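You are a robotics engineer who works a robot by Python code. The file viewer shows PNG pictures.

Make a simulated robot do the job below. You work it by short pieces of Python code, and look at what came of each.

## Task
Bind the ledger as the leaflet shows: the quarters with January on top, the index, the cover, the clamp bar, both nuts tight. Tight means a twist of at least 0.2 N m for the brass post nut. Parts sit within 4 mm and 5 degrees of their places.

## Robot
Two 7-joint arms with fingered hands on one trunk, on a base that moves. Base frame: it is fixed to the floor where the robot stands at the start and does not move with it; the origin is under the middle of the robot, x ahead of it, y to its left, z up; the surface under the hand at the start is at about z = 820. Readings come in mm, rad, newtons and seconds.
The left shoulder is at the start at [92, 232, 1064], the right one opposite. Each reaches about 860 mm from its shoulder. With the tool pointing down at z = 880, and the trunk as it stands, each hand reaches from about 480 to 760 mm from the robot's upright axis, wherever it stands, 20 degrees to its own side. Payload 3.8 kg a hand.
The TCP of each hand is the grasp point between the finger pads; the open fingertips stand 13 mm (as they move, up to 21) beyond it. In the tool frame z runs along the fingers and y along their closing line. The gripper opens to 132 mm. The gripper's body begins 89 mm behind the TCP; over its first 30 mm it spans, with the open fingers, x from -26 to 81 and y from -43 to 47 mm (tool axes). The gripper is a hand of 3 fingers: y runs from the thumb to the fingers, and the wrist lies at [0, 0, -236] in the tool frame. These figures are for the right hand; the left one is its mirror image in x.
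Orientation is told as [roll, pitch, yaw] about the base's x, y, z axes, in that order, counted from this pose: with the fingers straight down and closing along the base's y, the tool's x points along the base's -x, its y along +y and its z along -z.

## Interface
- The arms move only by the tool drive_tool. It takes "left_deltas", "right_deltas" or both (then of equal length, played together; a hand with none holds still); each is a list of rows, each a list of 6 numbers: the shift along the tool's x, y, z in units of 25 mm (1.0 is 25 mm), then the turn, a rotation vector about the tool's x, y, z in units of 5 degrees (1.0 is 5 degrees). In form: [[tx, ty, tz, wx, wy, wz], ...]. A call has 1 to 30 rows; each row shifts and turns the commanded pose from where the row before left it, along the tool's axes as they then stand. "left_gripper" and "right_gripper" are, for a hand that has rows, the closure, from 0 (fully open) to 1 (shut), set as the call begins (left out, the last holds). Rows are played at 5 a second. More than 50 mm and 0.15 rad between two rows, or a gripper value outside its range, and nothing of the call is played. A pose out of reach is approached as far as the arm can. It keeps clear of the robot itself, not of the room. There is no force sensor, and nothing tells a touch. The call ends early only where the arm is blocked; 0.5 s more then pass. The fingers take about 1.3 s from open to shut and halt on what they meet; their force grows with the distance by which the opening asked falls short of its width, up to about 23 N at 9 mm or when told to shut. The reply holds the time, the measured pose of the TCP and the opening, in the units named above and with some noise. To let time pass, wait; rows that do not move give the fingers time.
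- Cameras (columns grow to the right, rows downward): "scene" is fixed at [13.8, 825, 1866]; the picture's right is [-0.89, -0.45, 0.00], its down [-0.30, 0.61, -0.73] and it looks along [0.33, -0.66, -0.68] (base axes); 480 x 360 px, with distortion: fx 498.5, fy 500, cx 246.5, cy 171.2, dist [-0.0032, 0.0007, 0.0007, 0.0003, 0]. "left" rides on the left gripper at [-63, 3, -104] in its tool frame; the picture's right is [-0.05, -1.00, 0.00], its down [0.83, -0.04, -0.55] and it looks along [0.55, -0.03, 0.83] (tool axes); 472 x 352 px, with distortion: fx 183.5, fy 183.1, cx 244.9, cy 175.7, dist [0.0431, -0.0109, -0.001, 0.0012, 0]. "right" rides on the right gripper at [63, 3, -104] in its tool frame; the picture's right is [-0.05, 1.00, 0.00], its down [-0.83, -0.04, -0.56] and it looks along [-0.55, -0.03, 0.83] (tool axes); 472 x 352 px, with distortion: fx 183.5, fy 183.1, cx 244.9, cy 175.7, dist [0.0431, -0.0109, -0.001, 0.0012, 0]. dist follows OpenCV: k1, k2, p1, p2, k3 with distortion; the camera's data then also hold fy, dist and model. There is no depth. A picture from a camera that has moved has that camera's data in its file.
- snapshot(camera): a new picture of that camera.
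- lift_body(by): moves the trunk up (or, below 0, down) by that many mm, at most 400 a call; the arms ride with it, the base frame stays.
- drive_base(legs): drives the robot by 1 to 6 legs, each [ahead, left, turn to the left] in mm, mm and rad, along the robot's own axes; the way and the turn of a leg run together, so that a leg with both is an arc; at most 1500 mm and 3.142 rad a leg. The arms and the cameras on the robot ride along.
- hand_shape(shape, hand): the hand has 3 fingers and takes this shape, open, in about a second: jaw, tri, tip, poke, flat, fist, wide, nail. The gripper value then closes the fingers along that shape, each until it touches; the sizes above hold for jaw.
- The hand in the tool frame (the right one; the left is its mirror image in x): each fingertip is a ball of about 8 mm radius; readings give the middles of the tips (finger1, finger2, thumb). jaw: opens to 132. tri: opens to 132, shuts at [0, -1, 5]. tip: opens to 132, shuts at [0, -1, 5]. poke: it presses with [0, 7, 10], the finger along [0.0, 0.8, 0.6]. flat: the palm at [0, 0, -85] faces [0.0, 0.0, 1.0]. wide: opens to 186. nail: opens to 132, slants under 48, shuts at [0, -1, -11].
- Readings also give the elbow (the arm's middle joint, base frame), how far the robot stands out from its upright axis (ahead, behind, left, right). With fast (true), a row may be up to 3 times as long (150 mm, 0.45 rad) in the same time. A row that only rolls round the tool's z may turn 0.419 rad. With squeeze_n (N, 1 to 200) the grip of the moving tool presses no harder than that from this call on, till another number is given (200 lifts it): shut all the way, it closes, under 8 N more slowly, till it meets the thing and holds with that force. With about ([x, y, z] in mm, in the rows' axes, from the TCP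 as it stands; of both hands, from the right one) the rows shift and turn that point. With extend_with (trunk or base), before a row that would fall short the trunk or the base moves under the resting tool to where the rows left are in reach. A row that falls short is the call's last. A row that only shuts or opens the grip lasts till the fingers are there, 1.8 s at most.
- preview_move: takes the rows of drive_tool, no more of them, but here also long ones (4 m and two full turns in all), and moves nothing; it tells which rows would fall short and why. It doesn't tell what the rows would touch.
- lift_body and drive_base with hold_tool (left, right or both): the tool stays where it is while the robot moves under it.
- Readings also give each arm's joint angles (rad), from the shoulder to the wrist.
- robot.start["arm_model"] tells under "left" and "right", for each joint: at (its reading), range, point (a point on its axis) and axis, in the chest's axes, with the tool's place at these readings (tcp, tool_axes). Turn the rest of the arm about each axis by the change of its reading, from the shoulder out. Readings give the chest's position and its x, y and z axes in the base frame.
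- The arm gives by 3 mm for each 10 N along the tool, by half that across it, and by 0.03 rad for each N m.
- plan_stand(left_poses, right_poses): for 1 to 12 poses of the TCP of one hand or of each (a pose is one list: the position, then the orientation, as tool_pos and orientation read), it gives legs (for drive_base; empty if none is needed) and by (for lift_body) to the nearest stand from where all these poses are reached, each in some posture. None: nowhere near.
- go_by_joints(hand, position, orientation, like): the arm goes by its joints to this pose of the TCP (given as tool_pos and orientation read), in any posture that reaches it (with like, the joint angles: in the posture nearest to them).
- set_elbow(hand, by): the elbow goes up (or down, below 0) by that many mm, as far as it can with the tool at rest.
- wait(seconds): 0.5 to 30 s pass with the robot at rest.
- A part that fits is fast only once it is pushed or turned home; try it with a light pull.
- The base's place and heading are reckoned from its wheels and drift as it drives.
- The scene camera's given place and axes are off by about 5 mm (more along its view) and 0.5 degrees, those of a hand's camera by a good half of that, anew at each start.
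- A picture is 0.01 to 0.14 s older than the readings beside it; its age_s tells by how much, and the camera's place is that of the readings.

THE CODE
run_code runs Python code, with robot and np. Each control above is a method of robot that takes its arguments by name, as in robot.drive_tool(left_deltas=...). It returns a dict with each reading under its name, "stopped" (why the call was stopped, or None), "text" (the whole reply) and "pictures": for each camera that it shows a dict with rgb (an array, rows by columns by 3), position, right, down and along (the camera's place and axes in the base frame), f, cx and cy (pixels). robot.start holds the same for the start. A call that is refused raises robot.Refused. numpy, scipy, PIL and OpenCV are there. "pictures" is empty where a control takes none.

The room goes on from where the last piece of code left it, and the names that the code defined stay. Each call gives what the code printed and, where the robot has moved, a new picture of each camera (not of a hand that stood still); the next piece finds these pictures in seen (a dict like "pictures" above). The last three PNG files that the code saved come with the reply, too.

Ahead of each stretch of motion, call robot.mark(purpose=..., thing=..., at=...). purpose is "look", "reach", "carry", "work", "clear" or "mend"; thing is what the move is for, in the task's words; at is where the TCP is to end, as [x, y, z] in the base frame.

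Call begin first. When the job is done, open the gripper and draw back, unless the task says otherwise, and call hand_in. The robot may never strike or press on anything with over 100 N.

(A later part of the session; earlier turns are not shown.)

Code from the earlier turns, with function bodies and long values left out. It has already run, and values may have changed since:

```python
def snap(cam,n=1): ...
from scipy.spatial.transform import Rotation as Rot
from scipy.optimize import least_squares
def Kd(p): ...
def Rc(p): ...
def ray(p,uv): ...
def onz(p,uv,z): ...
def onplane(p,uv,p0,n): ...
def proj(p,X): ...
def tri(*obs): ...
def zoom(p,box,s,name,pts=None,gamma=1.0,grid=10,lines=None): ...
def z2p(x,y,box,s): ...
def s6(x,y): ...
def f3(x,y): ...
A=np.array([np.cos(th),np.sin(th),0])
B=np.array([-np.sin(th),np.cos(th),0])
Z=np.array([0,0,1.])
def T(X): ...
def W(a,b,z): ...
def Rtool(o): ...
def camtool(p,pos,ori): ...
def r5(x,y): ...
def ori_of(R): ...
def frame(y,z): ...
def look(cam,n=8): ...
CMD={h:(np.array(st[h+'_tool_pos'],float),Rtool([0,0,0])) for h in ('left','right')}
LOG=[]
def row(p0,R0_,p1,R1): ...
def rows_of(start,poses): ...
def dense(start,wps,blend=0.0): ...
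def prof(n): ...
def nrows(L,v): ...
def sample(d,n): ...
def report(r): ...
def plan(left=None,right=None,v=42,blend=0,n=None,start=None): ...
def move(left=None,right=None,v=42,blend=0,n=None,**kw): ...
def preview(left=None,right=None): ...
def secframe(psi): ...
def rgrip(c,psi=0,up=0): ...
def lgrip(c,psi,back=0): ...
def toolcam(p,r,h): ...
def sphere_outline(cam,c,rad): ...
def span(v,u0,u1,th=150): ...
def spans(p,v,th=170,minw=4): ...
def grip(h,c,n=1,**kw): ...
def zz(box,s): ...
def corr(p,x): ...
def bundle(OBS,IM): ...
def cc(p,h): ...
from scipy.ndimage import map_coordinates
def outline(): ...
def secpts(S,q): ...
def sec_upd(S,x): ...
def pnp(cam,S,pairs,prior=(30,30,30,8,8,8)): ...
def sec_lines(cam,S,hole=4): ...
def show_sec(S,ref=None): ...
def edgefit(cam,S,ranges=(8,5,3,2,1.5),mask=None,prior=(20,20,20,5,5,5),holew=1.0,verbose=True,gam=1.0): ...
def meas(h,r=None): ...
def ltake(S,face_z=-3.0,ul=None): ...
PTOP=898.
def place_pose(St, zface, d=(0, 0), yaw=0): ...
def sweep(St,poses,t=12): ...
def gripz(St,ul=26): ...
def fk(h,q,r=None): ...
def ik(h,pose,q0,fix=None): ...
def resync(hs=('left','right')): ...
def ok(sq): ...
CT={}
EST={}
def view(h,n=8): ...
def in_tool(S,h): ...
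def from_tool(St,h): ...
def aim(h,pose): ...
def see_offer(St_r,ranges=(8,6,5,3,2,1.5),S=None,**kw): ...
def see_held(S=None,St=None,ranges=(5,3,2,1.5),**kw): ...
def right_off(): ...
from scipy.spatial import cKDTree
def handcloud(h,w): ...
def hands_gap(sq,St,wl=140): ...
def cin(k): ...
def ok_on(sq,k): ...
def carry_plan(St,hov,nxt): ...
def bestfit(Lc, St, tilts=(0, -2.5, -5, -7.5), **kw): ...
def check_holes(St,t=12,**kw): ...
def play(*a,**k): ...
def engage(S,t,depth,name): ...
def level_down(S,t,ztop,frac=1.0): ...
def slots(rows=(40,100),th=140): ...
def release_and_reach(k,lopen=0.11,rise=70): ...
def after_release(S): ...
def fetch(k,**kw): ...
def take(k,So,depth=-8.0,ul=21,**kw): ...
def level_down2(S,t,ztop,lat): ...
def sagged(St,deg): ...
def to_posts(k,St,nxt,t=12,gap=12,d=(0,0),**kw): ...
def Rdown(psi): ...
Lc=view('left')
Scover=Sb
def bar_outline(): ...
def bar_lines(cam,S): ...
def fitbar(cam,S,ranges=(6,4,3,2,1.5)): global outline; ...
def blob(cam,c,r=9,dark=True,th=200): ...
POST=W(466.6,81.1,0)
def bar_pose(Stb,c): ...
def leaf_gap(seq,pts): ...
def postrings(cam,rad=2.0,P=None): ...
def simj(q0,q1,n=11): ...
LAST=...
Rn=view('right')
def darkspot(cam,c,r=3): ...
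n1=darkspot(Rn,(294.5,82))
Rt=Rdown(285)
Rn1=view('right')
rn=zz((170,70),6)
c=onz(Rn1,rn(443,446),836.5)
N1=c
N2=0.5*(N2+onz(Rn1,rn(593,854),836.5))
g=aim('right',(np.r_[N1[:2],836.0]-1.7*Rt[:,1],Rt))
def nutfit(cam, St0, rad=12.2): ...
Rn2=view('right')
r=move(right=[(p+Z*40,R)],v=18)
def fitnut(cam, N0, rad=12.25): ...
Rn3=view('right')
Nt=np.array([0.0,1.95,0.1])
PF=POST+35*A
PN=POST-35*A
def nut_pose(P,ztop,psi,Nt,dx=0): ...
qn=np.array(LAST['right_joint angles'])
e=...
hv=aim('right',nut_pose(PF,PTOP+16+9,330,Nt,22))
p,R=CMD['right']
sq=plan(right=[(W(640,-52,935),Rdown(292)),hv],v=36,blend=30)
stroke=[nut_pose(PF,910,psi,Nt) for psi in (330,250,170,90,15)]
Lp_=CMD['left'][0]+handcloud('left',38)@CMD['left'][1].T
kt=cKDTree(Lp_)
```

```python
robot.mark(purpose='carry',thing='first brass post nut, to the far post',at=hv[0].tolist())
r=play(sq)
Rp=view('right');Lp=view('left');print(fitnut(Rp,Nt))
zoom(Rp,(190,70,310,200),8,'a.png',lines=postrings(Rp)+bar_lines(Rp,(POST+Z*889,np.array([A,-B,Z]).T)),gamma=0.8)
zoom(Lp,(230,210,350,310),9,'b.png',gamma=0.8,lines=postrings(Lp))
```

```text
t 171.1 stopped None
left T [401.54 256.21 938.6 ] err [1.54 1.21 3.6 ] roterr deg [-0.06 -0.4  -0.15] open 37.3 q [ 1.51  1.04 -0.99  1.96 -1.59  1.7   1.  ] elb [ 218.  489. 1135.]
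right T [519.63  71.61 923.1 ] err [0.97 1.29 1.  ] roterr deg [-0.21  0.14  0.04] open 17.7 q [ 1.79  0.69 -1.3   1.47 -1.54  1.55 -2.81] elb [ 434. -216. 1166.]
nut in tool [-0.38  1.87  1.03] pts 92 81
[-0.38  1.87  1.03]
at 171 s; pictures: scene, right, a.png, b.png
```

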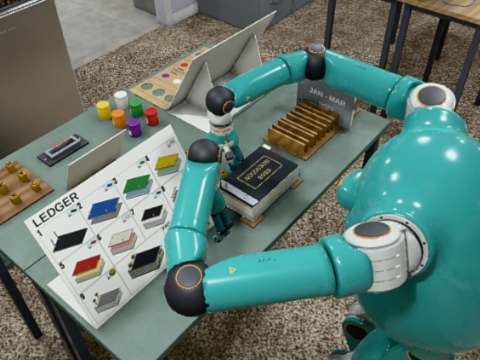

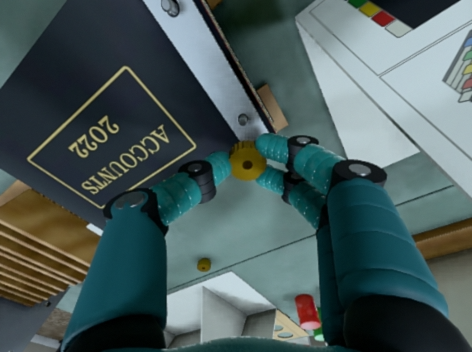

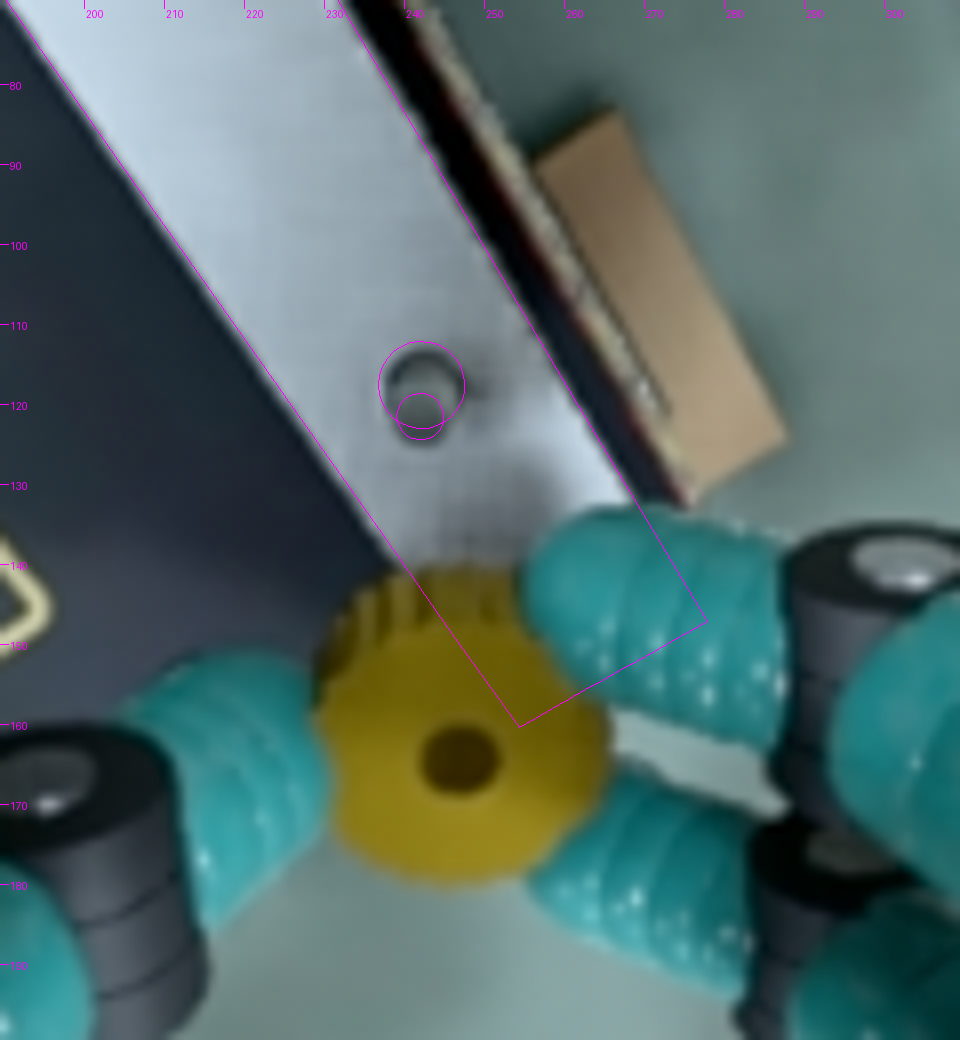

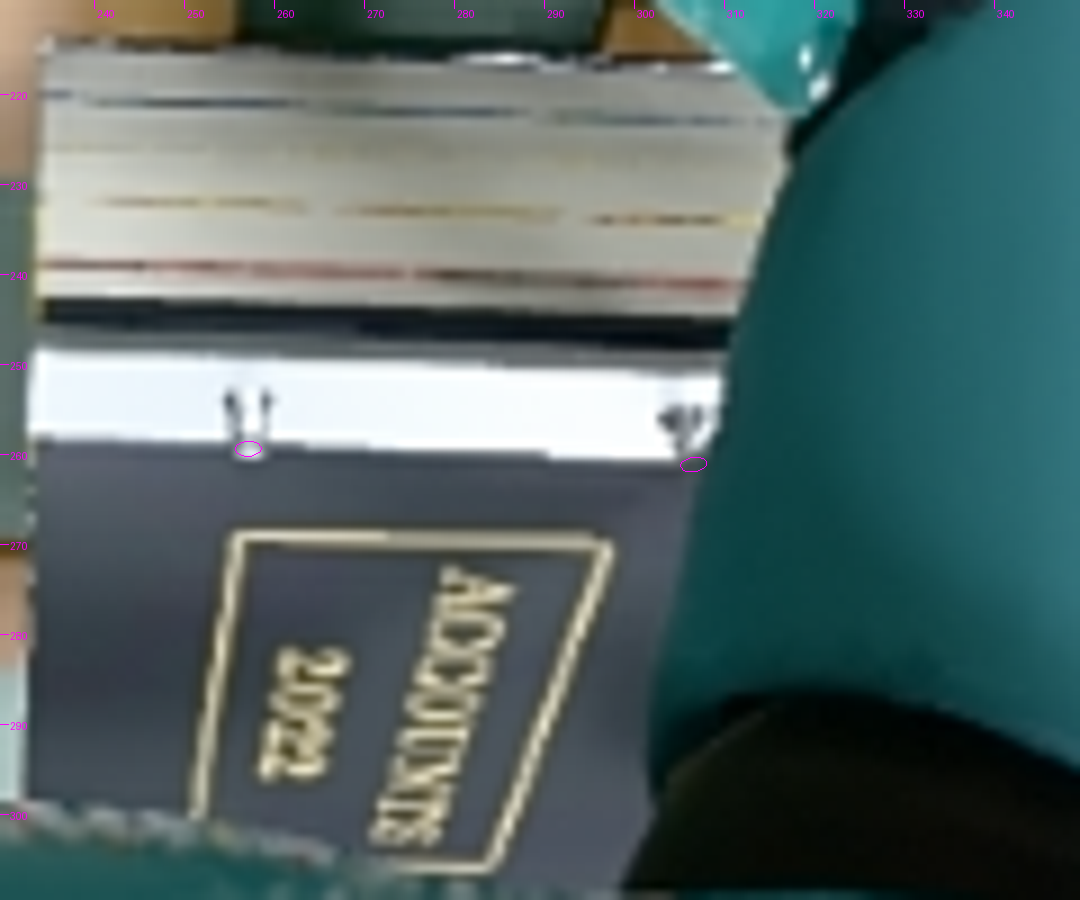

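```python
rp=zz((190,70),8)
Pm=onz(Rp,rp(421,420),PTOP);print(T(Pm),T(PF));PFm=0.5*(Pm+PF+PTOP*Z)
Nt=np.array([-0.1,1.9,0.5])
a1=aim('right',nut_pose(PFm,919,330,Nt));a2=(a1[0]-Z*10,a1[1])
robot.mark(purpose='carry',thing='first brass post nut, onto the far post',at=a2[0].tolist())
sq=plan(right=[a1],v=10)['right']+[(a1[0]-Z*z,a1[1]) for z in (2,5,8,10)]
r=play({'right':sq})
def nutcheck(P=None,names=('a.png','b.png')):
    Rp=view('right');Lp=view('left');N=fitnut(Rp,Nt);p,R=EST['right'];print('nut top',T(p+R@N),'tcp',T(p),'cmd',T(CMD['right'][0]),LAST['right_fingertips'])
    Sb=fitbar(Rp,(POST+Z*889,np.array([A,-B,Z]).T),(3,2,1.5));print('bar',T(Sb[0]))
    zoom(Rp,(190,100,310,215),8,names[0],lines=nutfit(Rp,N)[:2]+bar_lines(Rp,Sb)[:4],gamma=0.8)
    zoom(Lp,(230,225,350,300),9,names[1],gamma=0.8,lines=postrings(Lp));return Rp,Lp,N
Rp,Lp,N=nutcheck()
```

```text
[501.86  81.   898.  ] [501.6  81.1   0. ]
t 173.0 stopped None
left T [400.32 256.14 938.3 ] err [0.32 1.14 3.3 ] roterr deg [-0.06 -0.4  -0.15] open 37.3 q [ 1.51  1.04 -0.99  1.96 -1.59  1.7   1.  ] elb [ 218.  489. 1135.]
right T [499.03  78.69 912.4 ] err [-1.15  0.3   3.53] roterr deg [-0.12 -0.22 -0.22] open 18.3 q [ 1.77  0.69 -1.3   1.54 -1.56  1.53 -2.73] elb [ 436. -213. 1158.]
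nut in tool [ 0.34  1.66 -0.91] pts 91 81
nut top [499.8   79.93 912.88] tcp [499.26  78.33 911.96] cmd [500.17  78.39 908.87] [[12.1, 15.1, 3.7], [-11.8, 14.5, 4.7], [0.3, -16.6, 3.9]]
edges 99 inliers 91 holes 0 0 rms 0.16
bar [466.91  80.79 891.38]
at 173 s; pictures: scene, right, a.png, b.png
```

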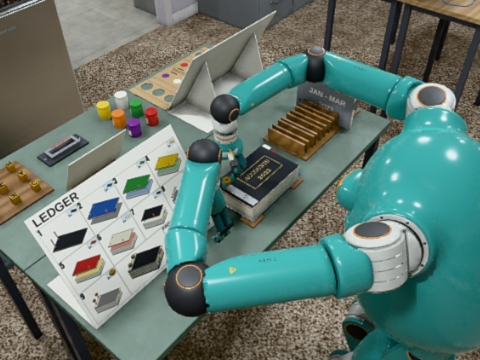

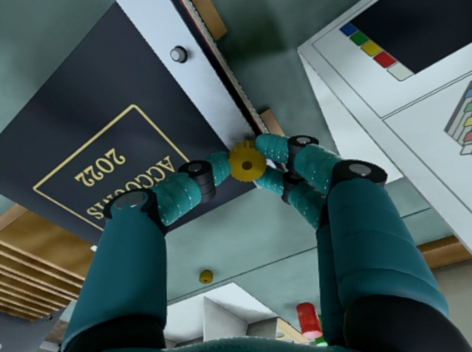

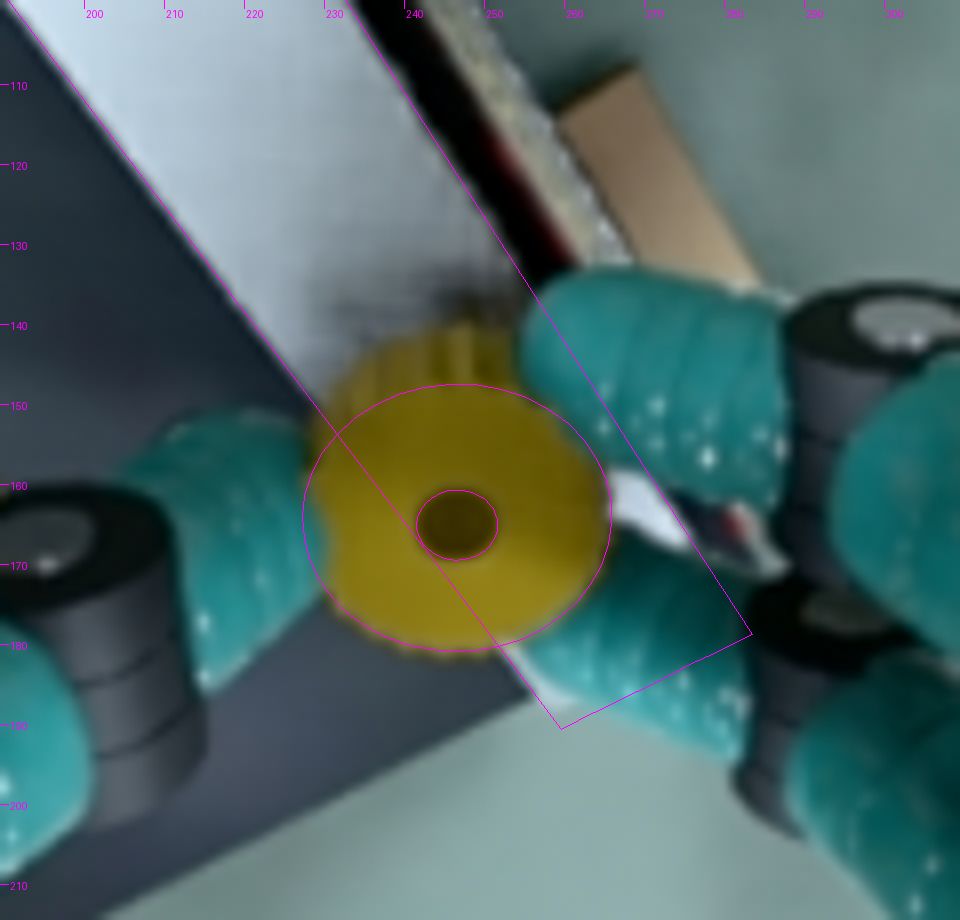

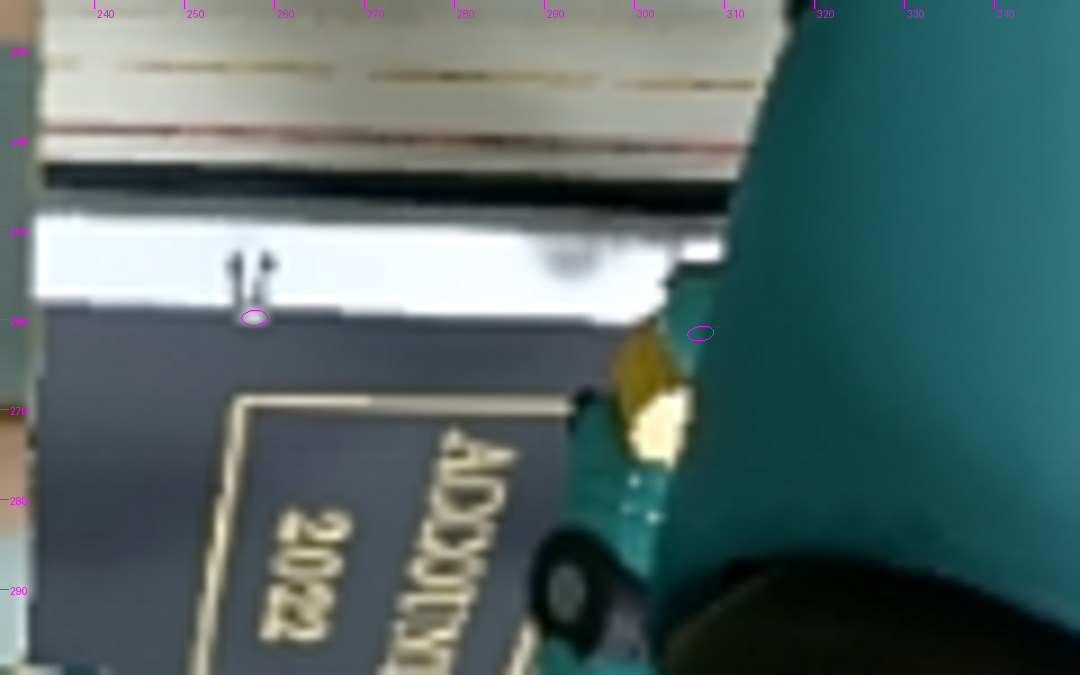

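```python
zoom(Rp,(160,35,200,75),20,'a.png',lines=postrings(Rp)+bar_lines(Rp,(POST+Z*889,np.array([A,-B,Z]).T)),gamma=0.8,grid=5)
zoom(Rp,(120,0,330,240),4,'b.png',lines=sec_lines(Rp,(Scover[0]+Z*1.5,np.array([B,A,Z]).T))[:4],gamma=0.7)
```

```text
at 173 s; pictures: a.png, b.png
```

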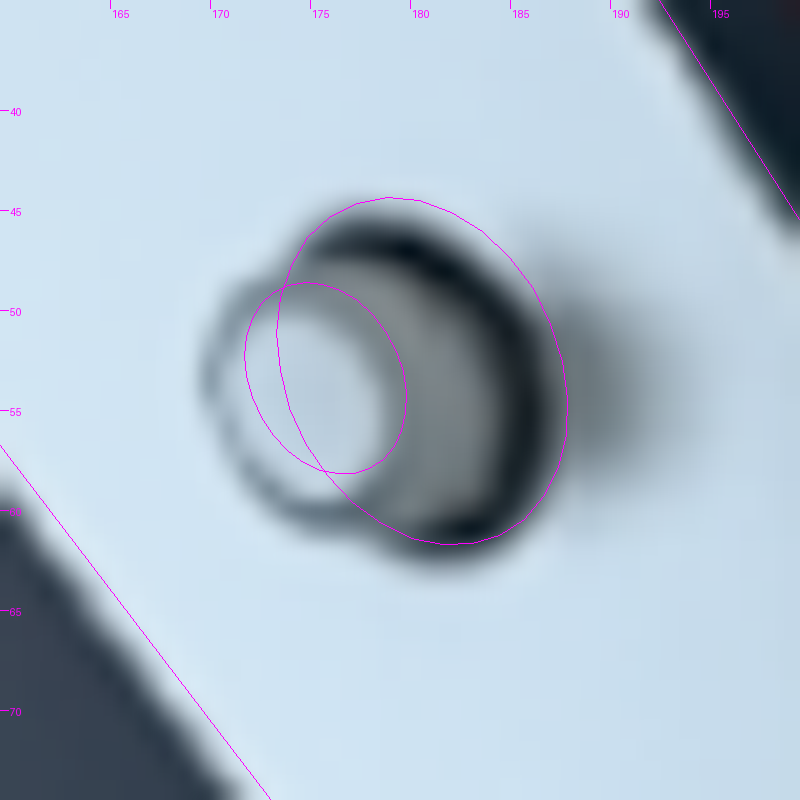

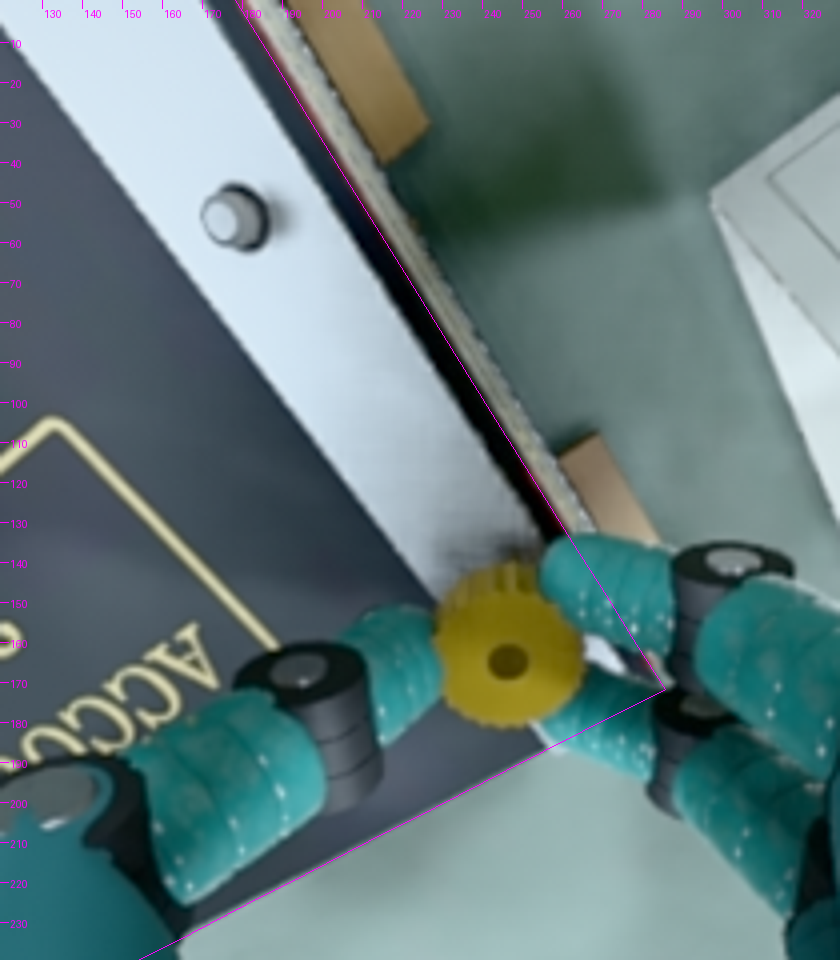

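```python
p,R=CMD['right']
r=play({'right':[(p+W(1.0,0.25,0.5),R),(p+W(1.9,0.5,0),R)]})
def ref_post(Rp,Pn,rg=3.0):
    # shift of the estimated frame: fit the rim of the other post's flat top
    a=np.linspace(0,2*np.pi,36,endpoint=False);img=Rp['f64'].mean(2);best=None
    ring=lambda d,r:proj(Rp,Pn+PTOP*Z+d[0]*A+d[1]*B+r*(np.cos(a)[:,None]*A+np.sin(a)[:,None]*B))
    for da in np.arange(-rg,rg+.01,0.15):
        for db in np.arange(-rg,rg+.01,0.15):
            u1=ring((da,db),1.5);u2=ring((da,db),2.4)
            s=(map_coordinates(img,[u1[:,1],u1[:,0]],order=1)-map_coordinates(img,[u2[:,1],u2[:,0]],order=1)).mean()
            if best is None or s>best[0]: best=(s,da,db)
    return np.array(best[1:]),best[0]
print('before',ref_post(Rp,PN))
Rp,Lp,N=nutcheck();d,s=ref_post(Rp,PN);print(d,s);p,R=EST['right'];print('nut - post',T(p+R@np.array([0,N[1],N[2]+N[0]/0.58])-PF)[:2]-d)
```

```text
t 173.8 stopped None
left T [400.88 255.96 938.1 ] err [0.88 0.96 3.1 ] roterr deg [-0.06 -0.4  -0.15] open 37.3 q [ 1.51  1.04 -0.99  1.96 -1.59  1.7   1.  ] elb [ 218.  489. 1135.]
right T [502.03  79.48 909.3 ] err [-0.05  0.59  0.43] roterr deg [-0.19 -0.12 -0.05] open 18.4 q [ 1.77  0.68 -1.31  1.52 -1.57  1.53 -2.74] elb [ 436. -214. 1156.]
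before (array([ 0.15, -0.75]), np.float64(63.85127778648925))
nut in tool [-0.09  1.47  0.28] pts 89 81
nut top [503.09  80.32 908.3 ] tcp [502.27  79.09 908.58] cmd [502.07  78.89 908.87] [[12.1, 15.1, 3.7], [-11.8, 14.5, 4.7], [0.3, -16.6, 3.9]]
edges 97 inliers 89 holes 0 0 rms 0.16
bar [467.62  81.36 890.8 ]
[ 1.05 -0.  ] 68.219249737839
nut - post [ 0.36 -0.74]
at 174 s; pictures: scene, right, a.png, b.png
```

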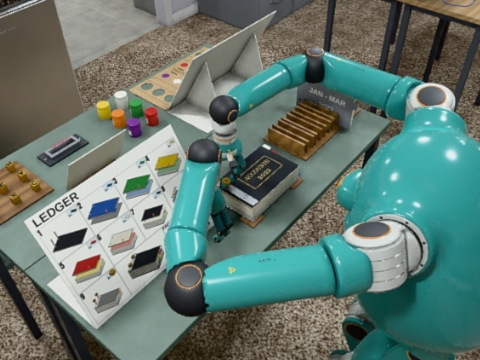

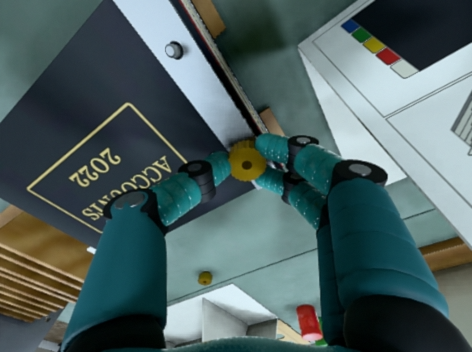

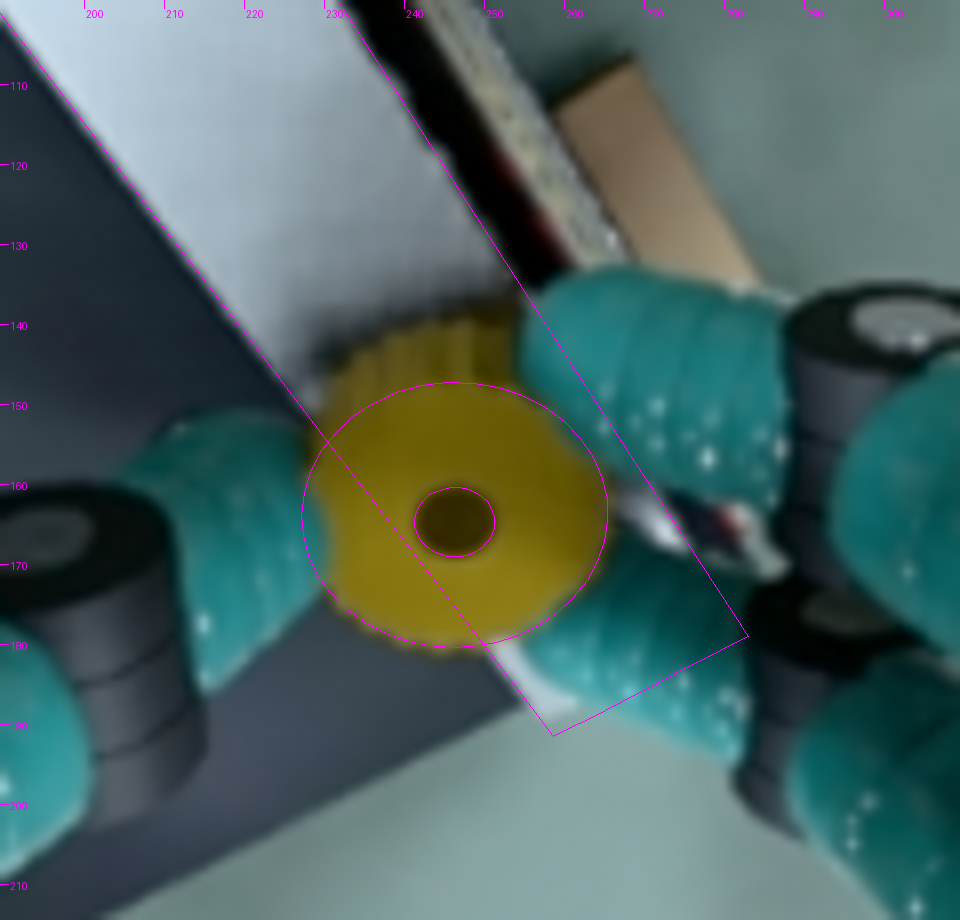

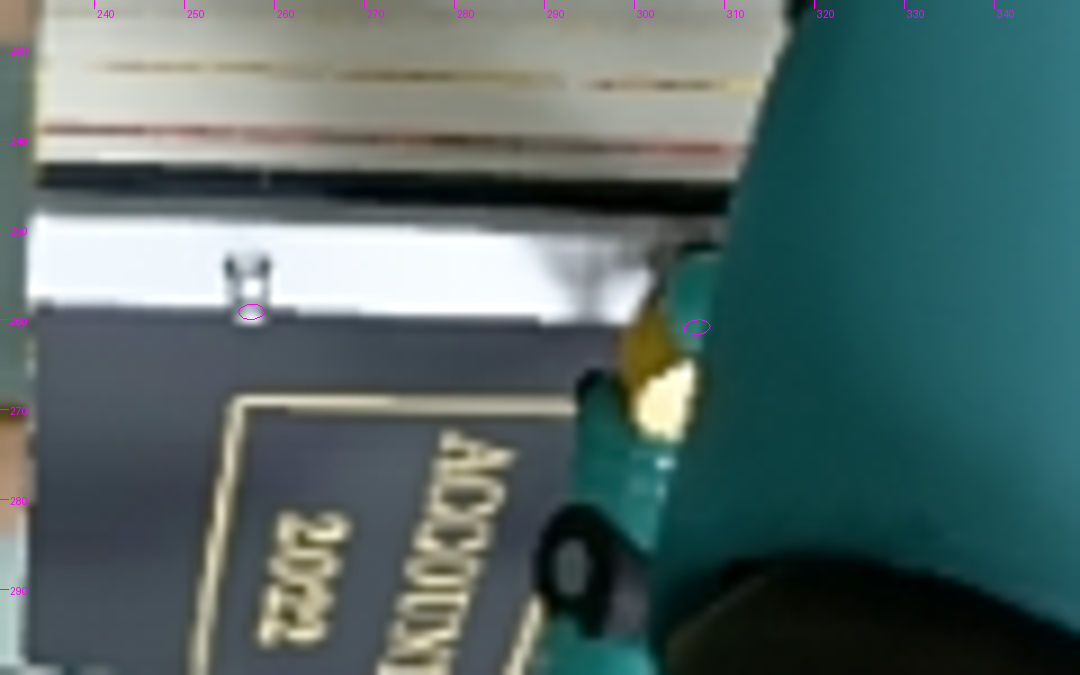

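```python
p,R=CMD['right']
robot.mark(purpose='work',thing='first brass post nut',at=(p-Z*2.5).tolist())
r=play({'right':[(p+W(-0.2,0.4,-1.3),R),(p+W(-0.2,0.4,-2.5),R)]})
Rp,Lp,N=nutcheck();d,s=ref_post(Rp,PN);print(d,s);p,R=EST['right'];print('nut - post',T(p+R@np.array([0,N[1],N[2]+N[0]/0.58])-PF)[:2]-d)
```

```text
t 174.2 stopped None
left T [400.46 255.96 938.7 ] err [0.46 0.96 3.7 ] roterr deg [-0.06 -0.4  -0.15] open 37.3 q [ 1.51  1.04 -0.99  1.96 -1.59  1.7   1.  ] elb [ 218.  489. 1135.]
right T [502.12  79.51 909.  ] err [0.25 0.22 2.63] roterr deg [-0.09 -0.17 -0.22] open 18.4 q [ 1.77  0.68 -1.31  1.52 -1.57  1.53 -2.74] elb [ 436. -214. 1156.]
nut in tool [-0.1   1.4   0.16] pts 88 81
nut top [503.11  80.32 908.08] tcp [502.32  79.16 908.23] cmd [501.87  79.29 906.37] [[12.1, 15.1, 3.7], [-11.8, 14.5, 4.7], [0.3, -16.6, 3.9]]
edges 95 inliers 87 holes 0 0 rms 0.15
bar [467.62  81.37 890.57]
[ 1.05 -0.  ] 64.20817768233172
nut - post [ 0.38 -0.73]
at 174 s; pictures: scene, a.png, b.png
```

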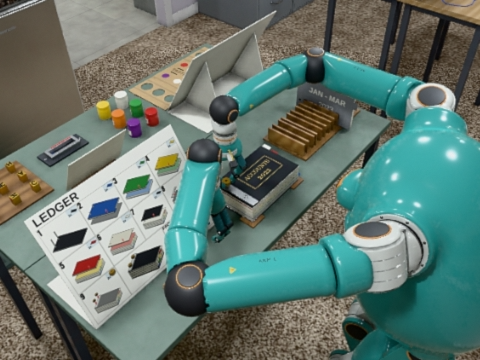

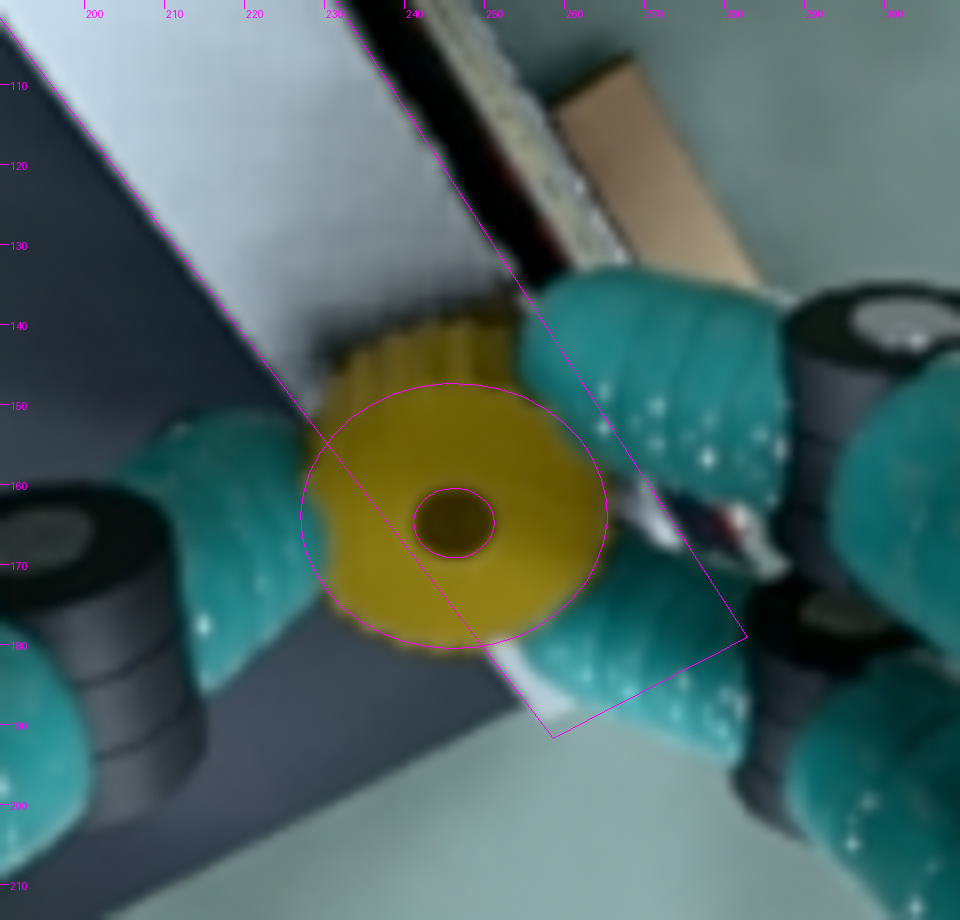

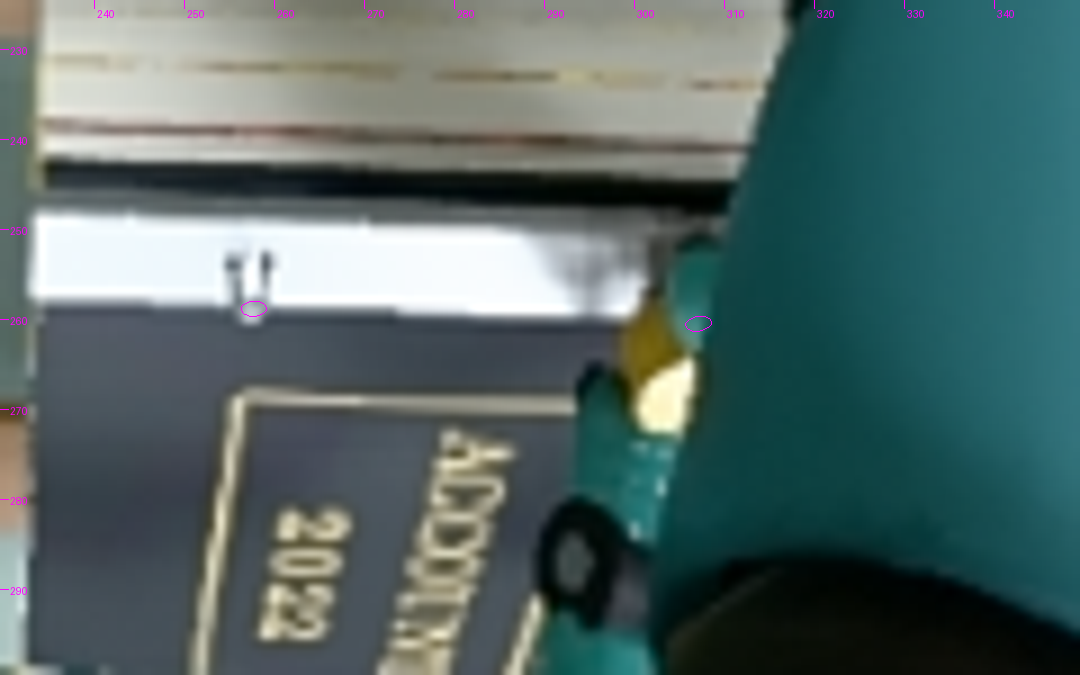

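```python
def roll(h,deg,ab,feed=0.0,step=16,**kw):
    global LAST
    n=nrows(abs(deg),step);fr=np.diff(np.r_[0,prof(n)]);ab=np.array([ab[0],ab[1],0.])
    rows=[[0,0,float(feed*f/25),0,0,float(deg*f/5)] for f in fr]
    r=robot.drive_tool(**{h+'_deltas':rows},about=ab.tolist(),**kw)
    p,R=CMD[h];R2=R@Rot.from_rotvec([0,0,np.radians(deg)]).as_matrix();CMD[h]=(p+R@ab-R2@ab+R[:,2]*feed,R2)
    LAST=r;LOG.append(r);EST[h]=meas(h)
    if r['stopped'] or 'out of reach' in r['text'] or 'short' in r['text']:
        print(r['text']);resync([h]);raise RuntimeError('ended early')
    report(r);return r
def knurl(cam,N,name=None):
    # brightness along the knurled side, by angle in the tool frame
    c,M=CT['right'];tc=dict(cam);tc['position']=c;tc['right'],tc['down'],tc['along']=M.T
    an=np.radians(np.arange(-65,31,0.5));pr=0
    for z in (3,5,7,9):
        u=proj(tc,N+np.c_[12.2*np.cos(an),12.2*np.sin(an),0*an+z]);pr=pr+map_coordinates(cam['f64'][...,:2].mean(2),[u[:,1],u[:,0]],order=3)
    return np.degrees(an),pr/4
K0=knurl(Rp,N);Rp_prev=Rp
robot.mark(purpose='work',thing='first brass post nut',at=CMD['right'][0].tolist())
r=roll('right',240,(0,1.5))
Rp,Lp,N=nutcheck()
```

```text
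t 178.0 stopped None
left T [400.59 256.3  938.2 ] err [0.59 1.3  3.2 ] roterr deg [-0.06 -0.4  -0.15] open 37.3 q [ 1.51  1.04 -0.99  1.96 -1.59  1.7   1.  ] elb [ 218.  489. 1135.]
right T [504.26  81.84 908.2 ] err [0.13 1.25 1.82] roterr deg [ 0.05 -0.15 -0.01] open 18.7 q [ 1.79  0.68 -1.33  1.51 -1.55  1.51  1.44] elb [ 432. -208. 1161.]
nut in tool [-0.4   1.68  0.45] pts 92 84
nut top [502.02  82.79 907.86] tcp [503.7   82.39 908.31] cmd [504.13  80.59 906.38] [[12.1, 15.1, 3.7], [-11.8, 14.5, 4.7], [0.3, -16.6, 3.9]]
edges 103 inliers 81 holes 0 0 rms 0.21
bar [466.92  82.08 890.44]
at 178 s; pictures: scene, right, a.png, b.png
```

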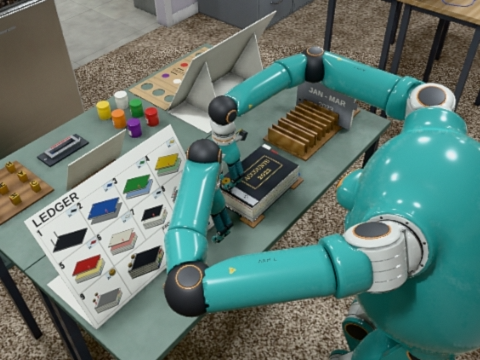

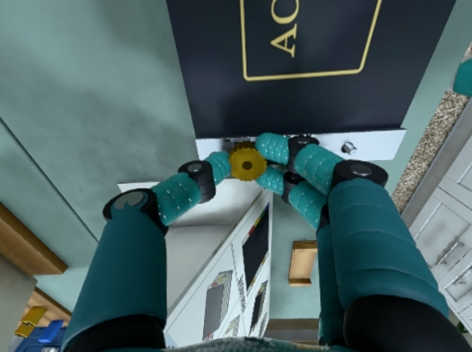

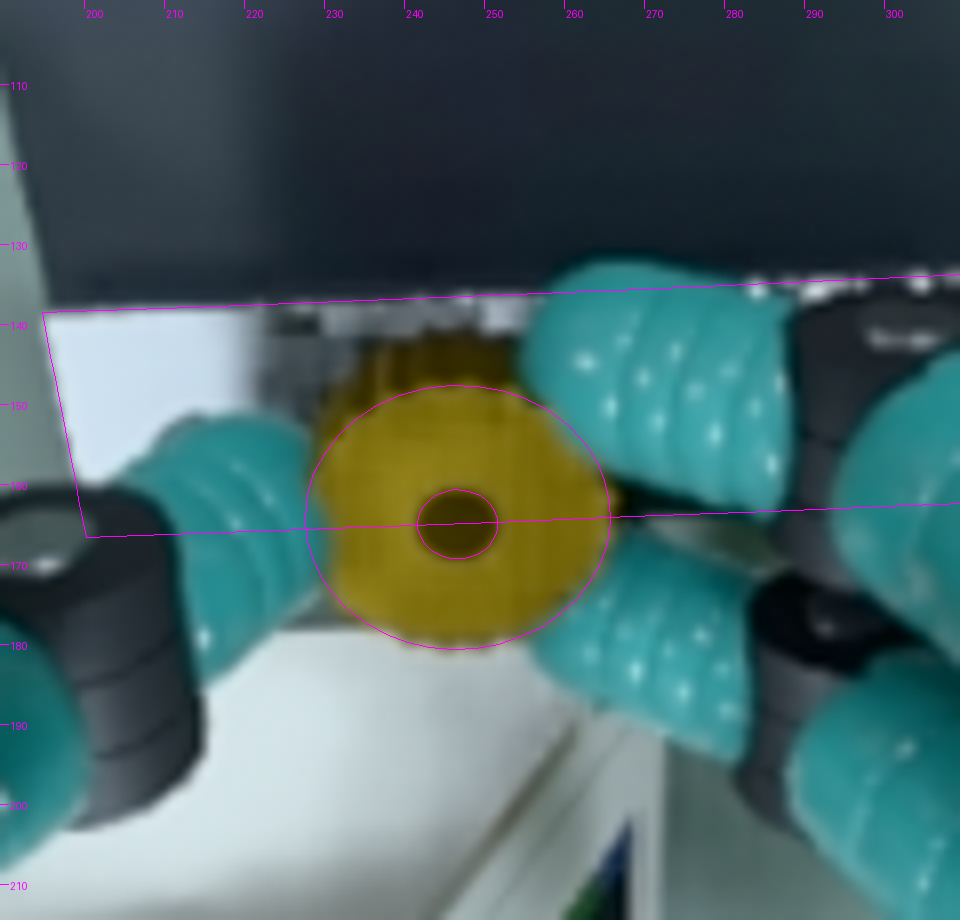

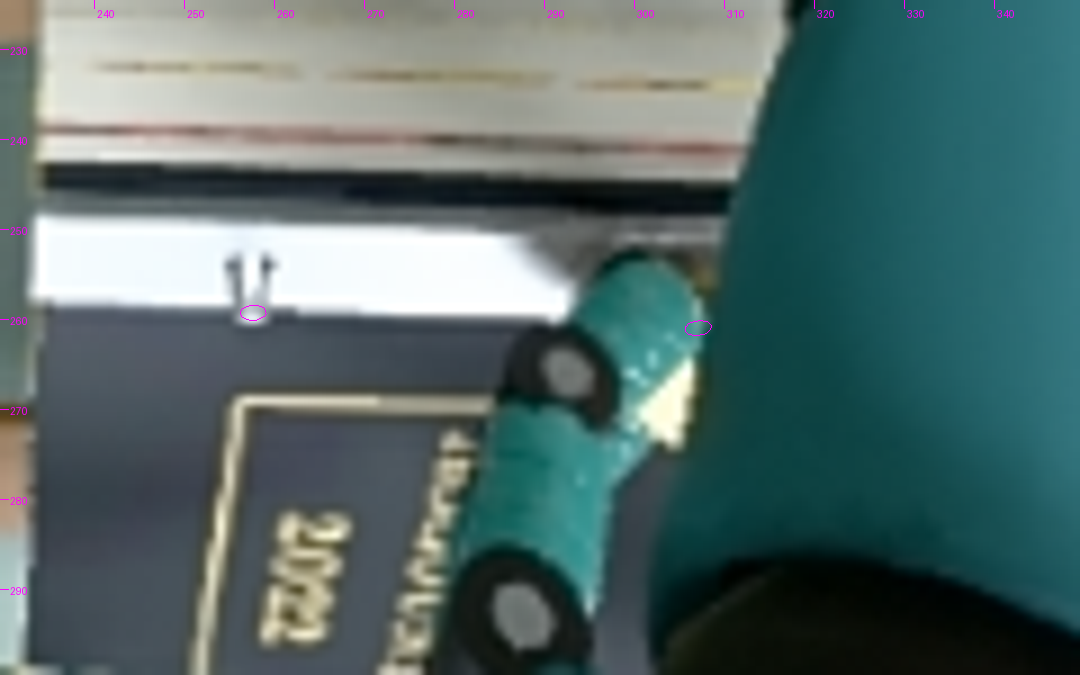

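```python
zoom(Lc,(190,95,300,230),7,'a.png',gamma=0.8)
# ridge fit of the gold frame on the cover
def ridge(cam,Q,Tn,S,rg,minc=25):
    img=cam['f64'][...,:2].mean(2);U=proj(cam,secpts(S,Q));U2=proj(cam,secpts(S,Q+Tn*.3));t=U2-U;t/=np.linalg.norm(t,axis=1)[:,None];N=np.c_[t[:,1],-t[:,0]]
    Xc=(secpts(S,Q)-cam['position'])@Rc(cam);idx=[];tg=[];d=np.arange(-rg-2,rg+2.01,.25)
    for i in range(len(Q)):
        if Xc[i,2]<20 or np.hypot(*Xc[i,:2])/Xc[i,2]>1.6 or not(6<U[i,0]<465 and 6<U[i,1]<345): continue
        xy=U[i]+d[:,None]*N[i];pr=map_coordinates(img,[xy[:,1],xy[:,0]],order=1,mode='nearest');k=pr.argmax();base=max(pr[0],pr[-1])
        col=cam['f64'][int(np.clip(round(xy[k,1]),0,351)),int(np.clip(round(xy[k,0]),0,471))]
        if pr[k]-base<minc or col[0]<col[2]+8: continue
        w=np.clip(pr-(base+0.4*(pr[k]-base)),0,None);idx.append(i);tg.append(U[i]+N[i]*(w@d)/w.sum())
    return np.array(idx),np.array(tg),N[idx]
for uv in [(205.5,106.5),(284.5,110),(265,219),(209.5,215.5)]:
    X=onplane(Lc,uv,Scover[0],Z)-Scover[0];print((X@Scover[1]).round(1))
```

```text
[ 47.8 -29.8  -0.1]
[48.5 34.6  0.1]
[-81.4  33.8   0.2]
[-79.1 -33.7  -0.1]
at 178 s; pictures: a.png
```

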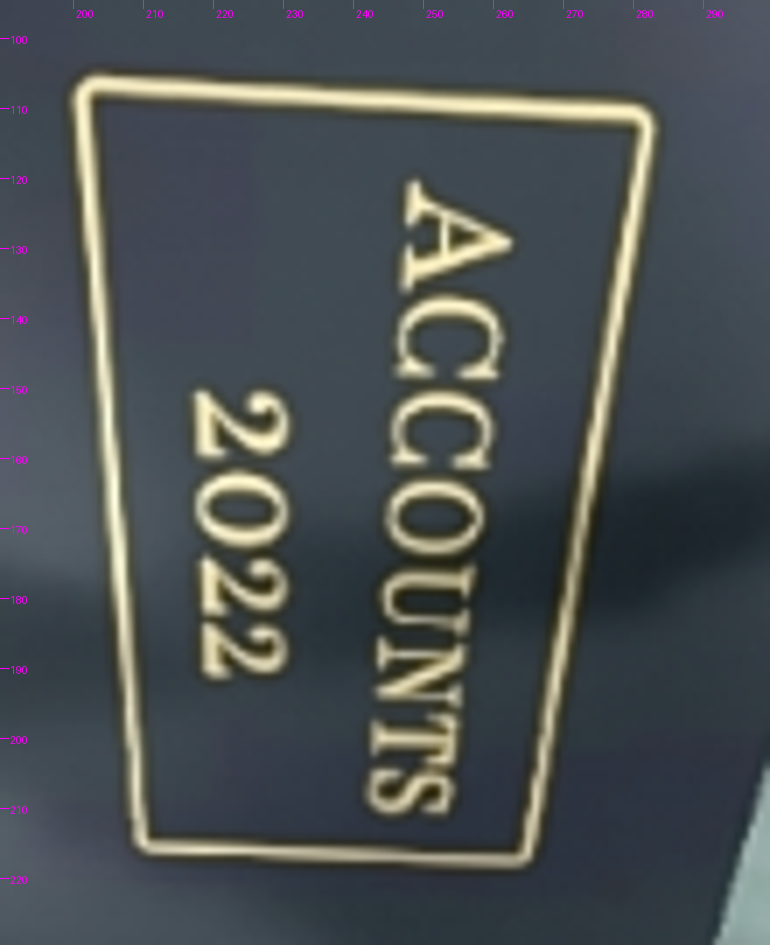

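```python
def frame_pts(u0,u1,v0,v1):
    Q=[];Tn=[]
    for v in np.arange(v0+4,v1-3.9,2): Q+=[(u0,v,0),(u1,v,0)];Tn+=[(0,1,0)]*2
    for u in np.arange(u0+4,u1-3.9,2): Q+=[(u,v0,0),(u,v1,0)];Tn+=[(1,0,0)]*2
    return np.array(Q,float),np.array(Tn,float)
Q,Tn=frame_pts(-79.5,47.5,-33.5,33.5);idx,tg,Nn=ridge(Lc,Q,Tn,Scover,2)
X=np.array([(onplane(Lc,u,Scover[0],Scover[1][:,2])-Scover[0])@Scover[1] for u in tg]);Qi=Q[idx]
FR=[np.median(X[Qi[:,0]==-79.5,0]),np.median(X[Qi[:,0]==47.5,0]),np.median(X[Qi[:,1]==-33.5,1]),np.median(X[Qi[:,1]==33.5,1])];print(FR)
FQ,FT=frame_pts(*FR);COV=(W(467.0,-13.1,885),np.array([B,A,Z]).T)
def fitcover(cam,S=None):
    S=S or COV
    for rg in (4,2,1.5):
        idx,tg,Nn=ridge(cam,FQ,FT,S,rg)
        if len(idx)<15: print('frame not seen');return None
        S0_=S;s=least_squares(lambda x:np.r_[((proj(cam,secpts(sec_upd(S,x),FQ[idx]))-tg)*Nn).sum(1)/0.2,x/np.array([5,5,5,.05,.05,.5])],np.zeros(6),loss='cauchy');S=sec_upd(S,s.x)
    sd=np.sqrt(np.diag(np.linalg.inv(s.jac.T@s.jac)))[:3]
    c,M=CT['right'];R=Rc(cam)@M.T;p=cam['position']-R@c
    rel=(p-S[0])@S[1];print('pts',len(idx),'tcp on cover (u,v,height)',rel,'sd',sd);return rel
fitcover(Rp_prev);fitcover(Rp)
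K1=knurl(Rp,N)
import matplotlib;matplotlib.use('Agg');import matplotlib.pyplot as plt
```

```text
[np.float64(-79.06499907193073), np.float64(47.76846162874327), np.float64(-33.44140698565384), np.float64(33.10411392005743)]
pts 115 tcp on cover (u,v,height) [92.21 33.79 24.32] sd [0.05 0.12 0.15]
pts 56 tcp on cover (u,v,height) [93.65 35.84 23.15] sd [0.04 0.02 0.09]
Traceback (most recent call last):
  File "code91", line 22, in <module>
    import matplotlib;matplotlib.use('Agg');import matplotlib.pyplot as plt
    ^^^^^^^^^^^^^^^^^
ModuleNotFoundError: No module named 'matplotlib'
at 178 s; pictures: none, as the robot has not moved
```

```python
r=roll('right',80,(0,1.5))
Rp=view('right');fitcover(Rp);fitnut(Rp,Nt)
def rewind(deg,dz=0.0):
    grip('right',0.73,quiet=True)
    return roll('right',-deg,(0,1.5),feed=dz,step=23)
r=rewind(320)
Rp,Lp,N=nutcheck();rel=fitcover(Rp);print('nut top over cover',rel[2]-(N[2]+N[0]/0.58))
```

```text
t 179.7 stopped None
left T [400.71 256.23 938.4 ] err [0.71 1.23 3.4 ] roterr deg [-0.06 -0.4  -0.15] open 37.3 q [ 1.52  1.05 -0.98  1.96 -1.59  1.71  1.  ] elb [ 214.  489. 1134.]
right T [503.85  78.26 906.6 ] err [ 0.96 -0.85  0.23] roterr deg [ 0.03 -0.06 -0.05] open 18.7 q [ 1.81  0.69 -1.35  1.53 -1.53  1.49  2.84] elb [ 436. -216. 1166.]
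pts 97 tcp on cover (u,v,height) [91.88 34.67 23.05] sd [0.02 0.03 0.08]
nut in tool [-0.71  1.64  0.91] pts 93 85
t 184.5 stopped None
left T [400.81 256.25 938.2 ] err [0.81 1.25 3.2 ] roterr deg [-0.06 -0.4  -0.15] open 37.3 q [ 1.51  1.04 -0.99  1.96 -1.59  1.71  1.  ] elb [ 213.  486. 1134.]
right T [501.47  79.66 906.8 ] err [-0.4   0.37  0.43] roterr deg [0.14 0.22 0.24] open 35.2 q [ 1.77  0.68 -1.3   1.52 -1.57  1.52 -2.75] elb [ 435. -215. 1155.]
nut in tool [-0.56  0.96 -1.09] pts 94 88
nut top [502.69  80.05 907.45] tcp [501.73  79.49 906.36] cmd [501.87  79.29 906.37] [[13.0, 25.2, 6.1], [-11.5, 25.8, 4.5], [0.1, -27.1, 4.1]]
edges 101 inliers 90 holes 0 0 rms 0.2
bar [467.51  80.68 889.37]
pts 110 tcp on cover (u,v,height) [93.01 33.36 22.9 ] sd [0.05 0.12 0.15]
nut top over cover 24.94812749085399
at 185 s; pictures: scene, right, a.png, b.png
```

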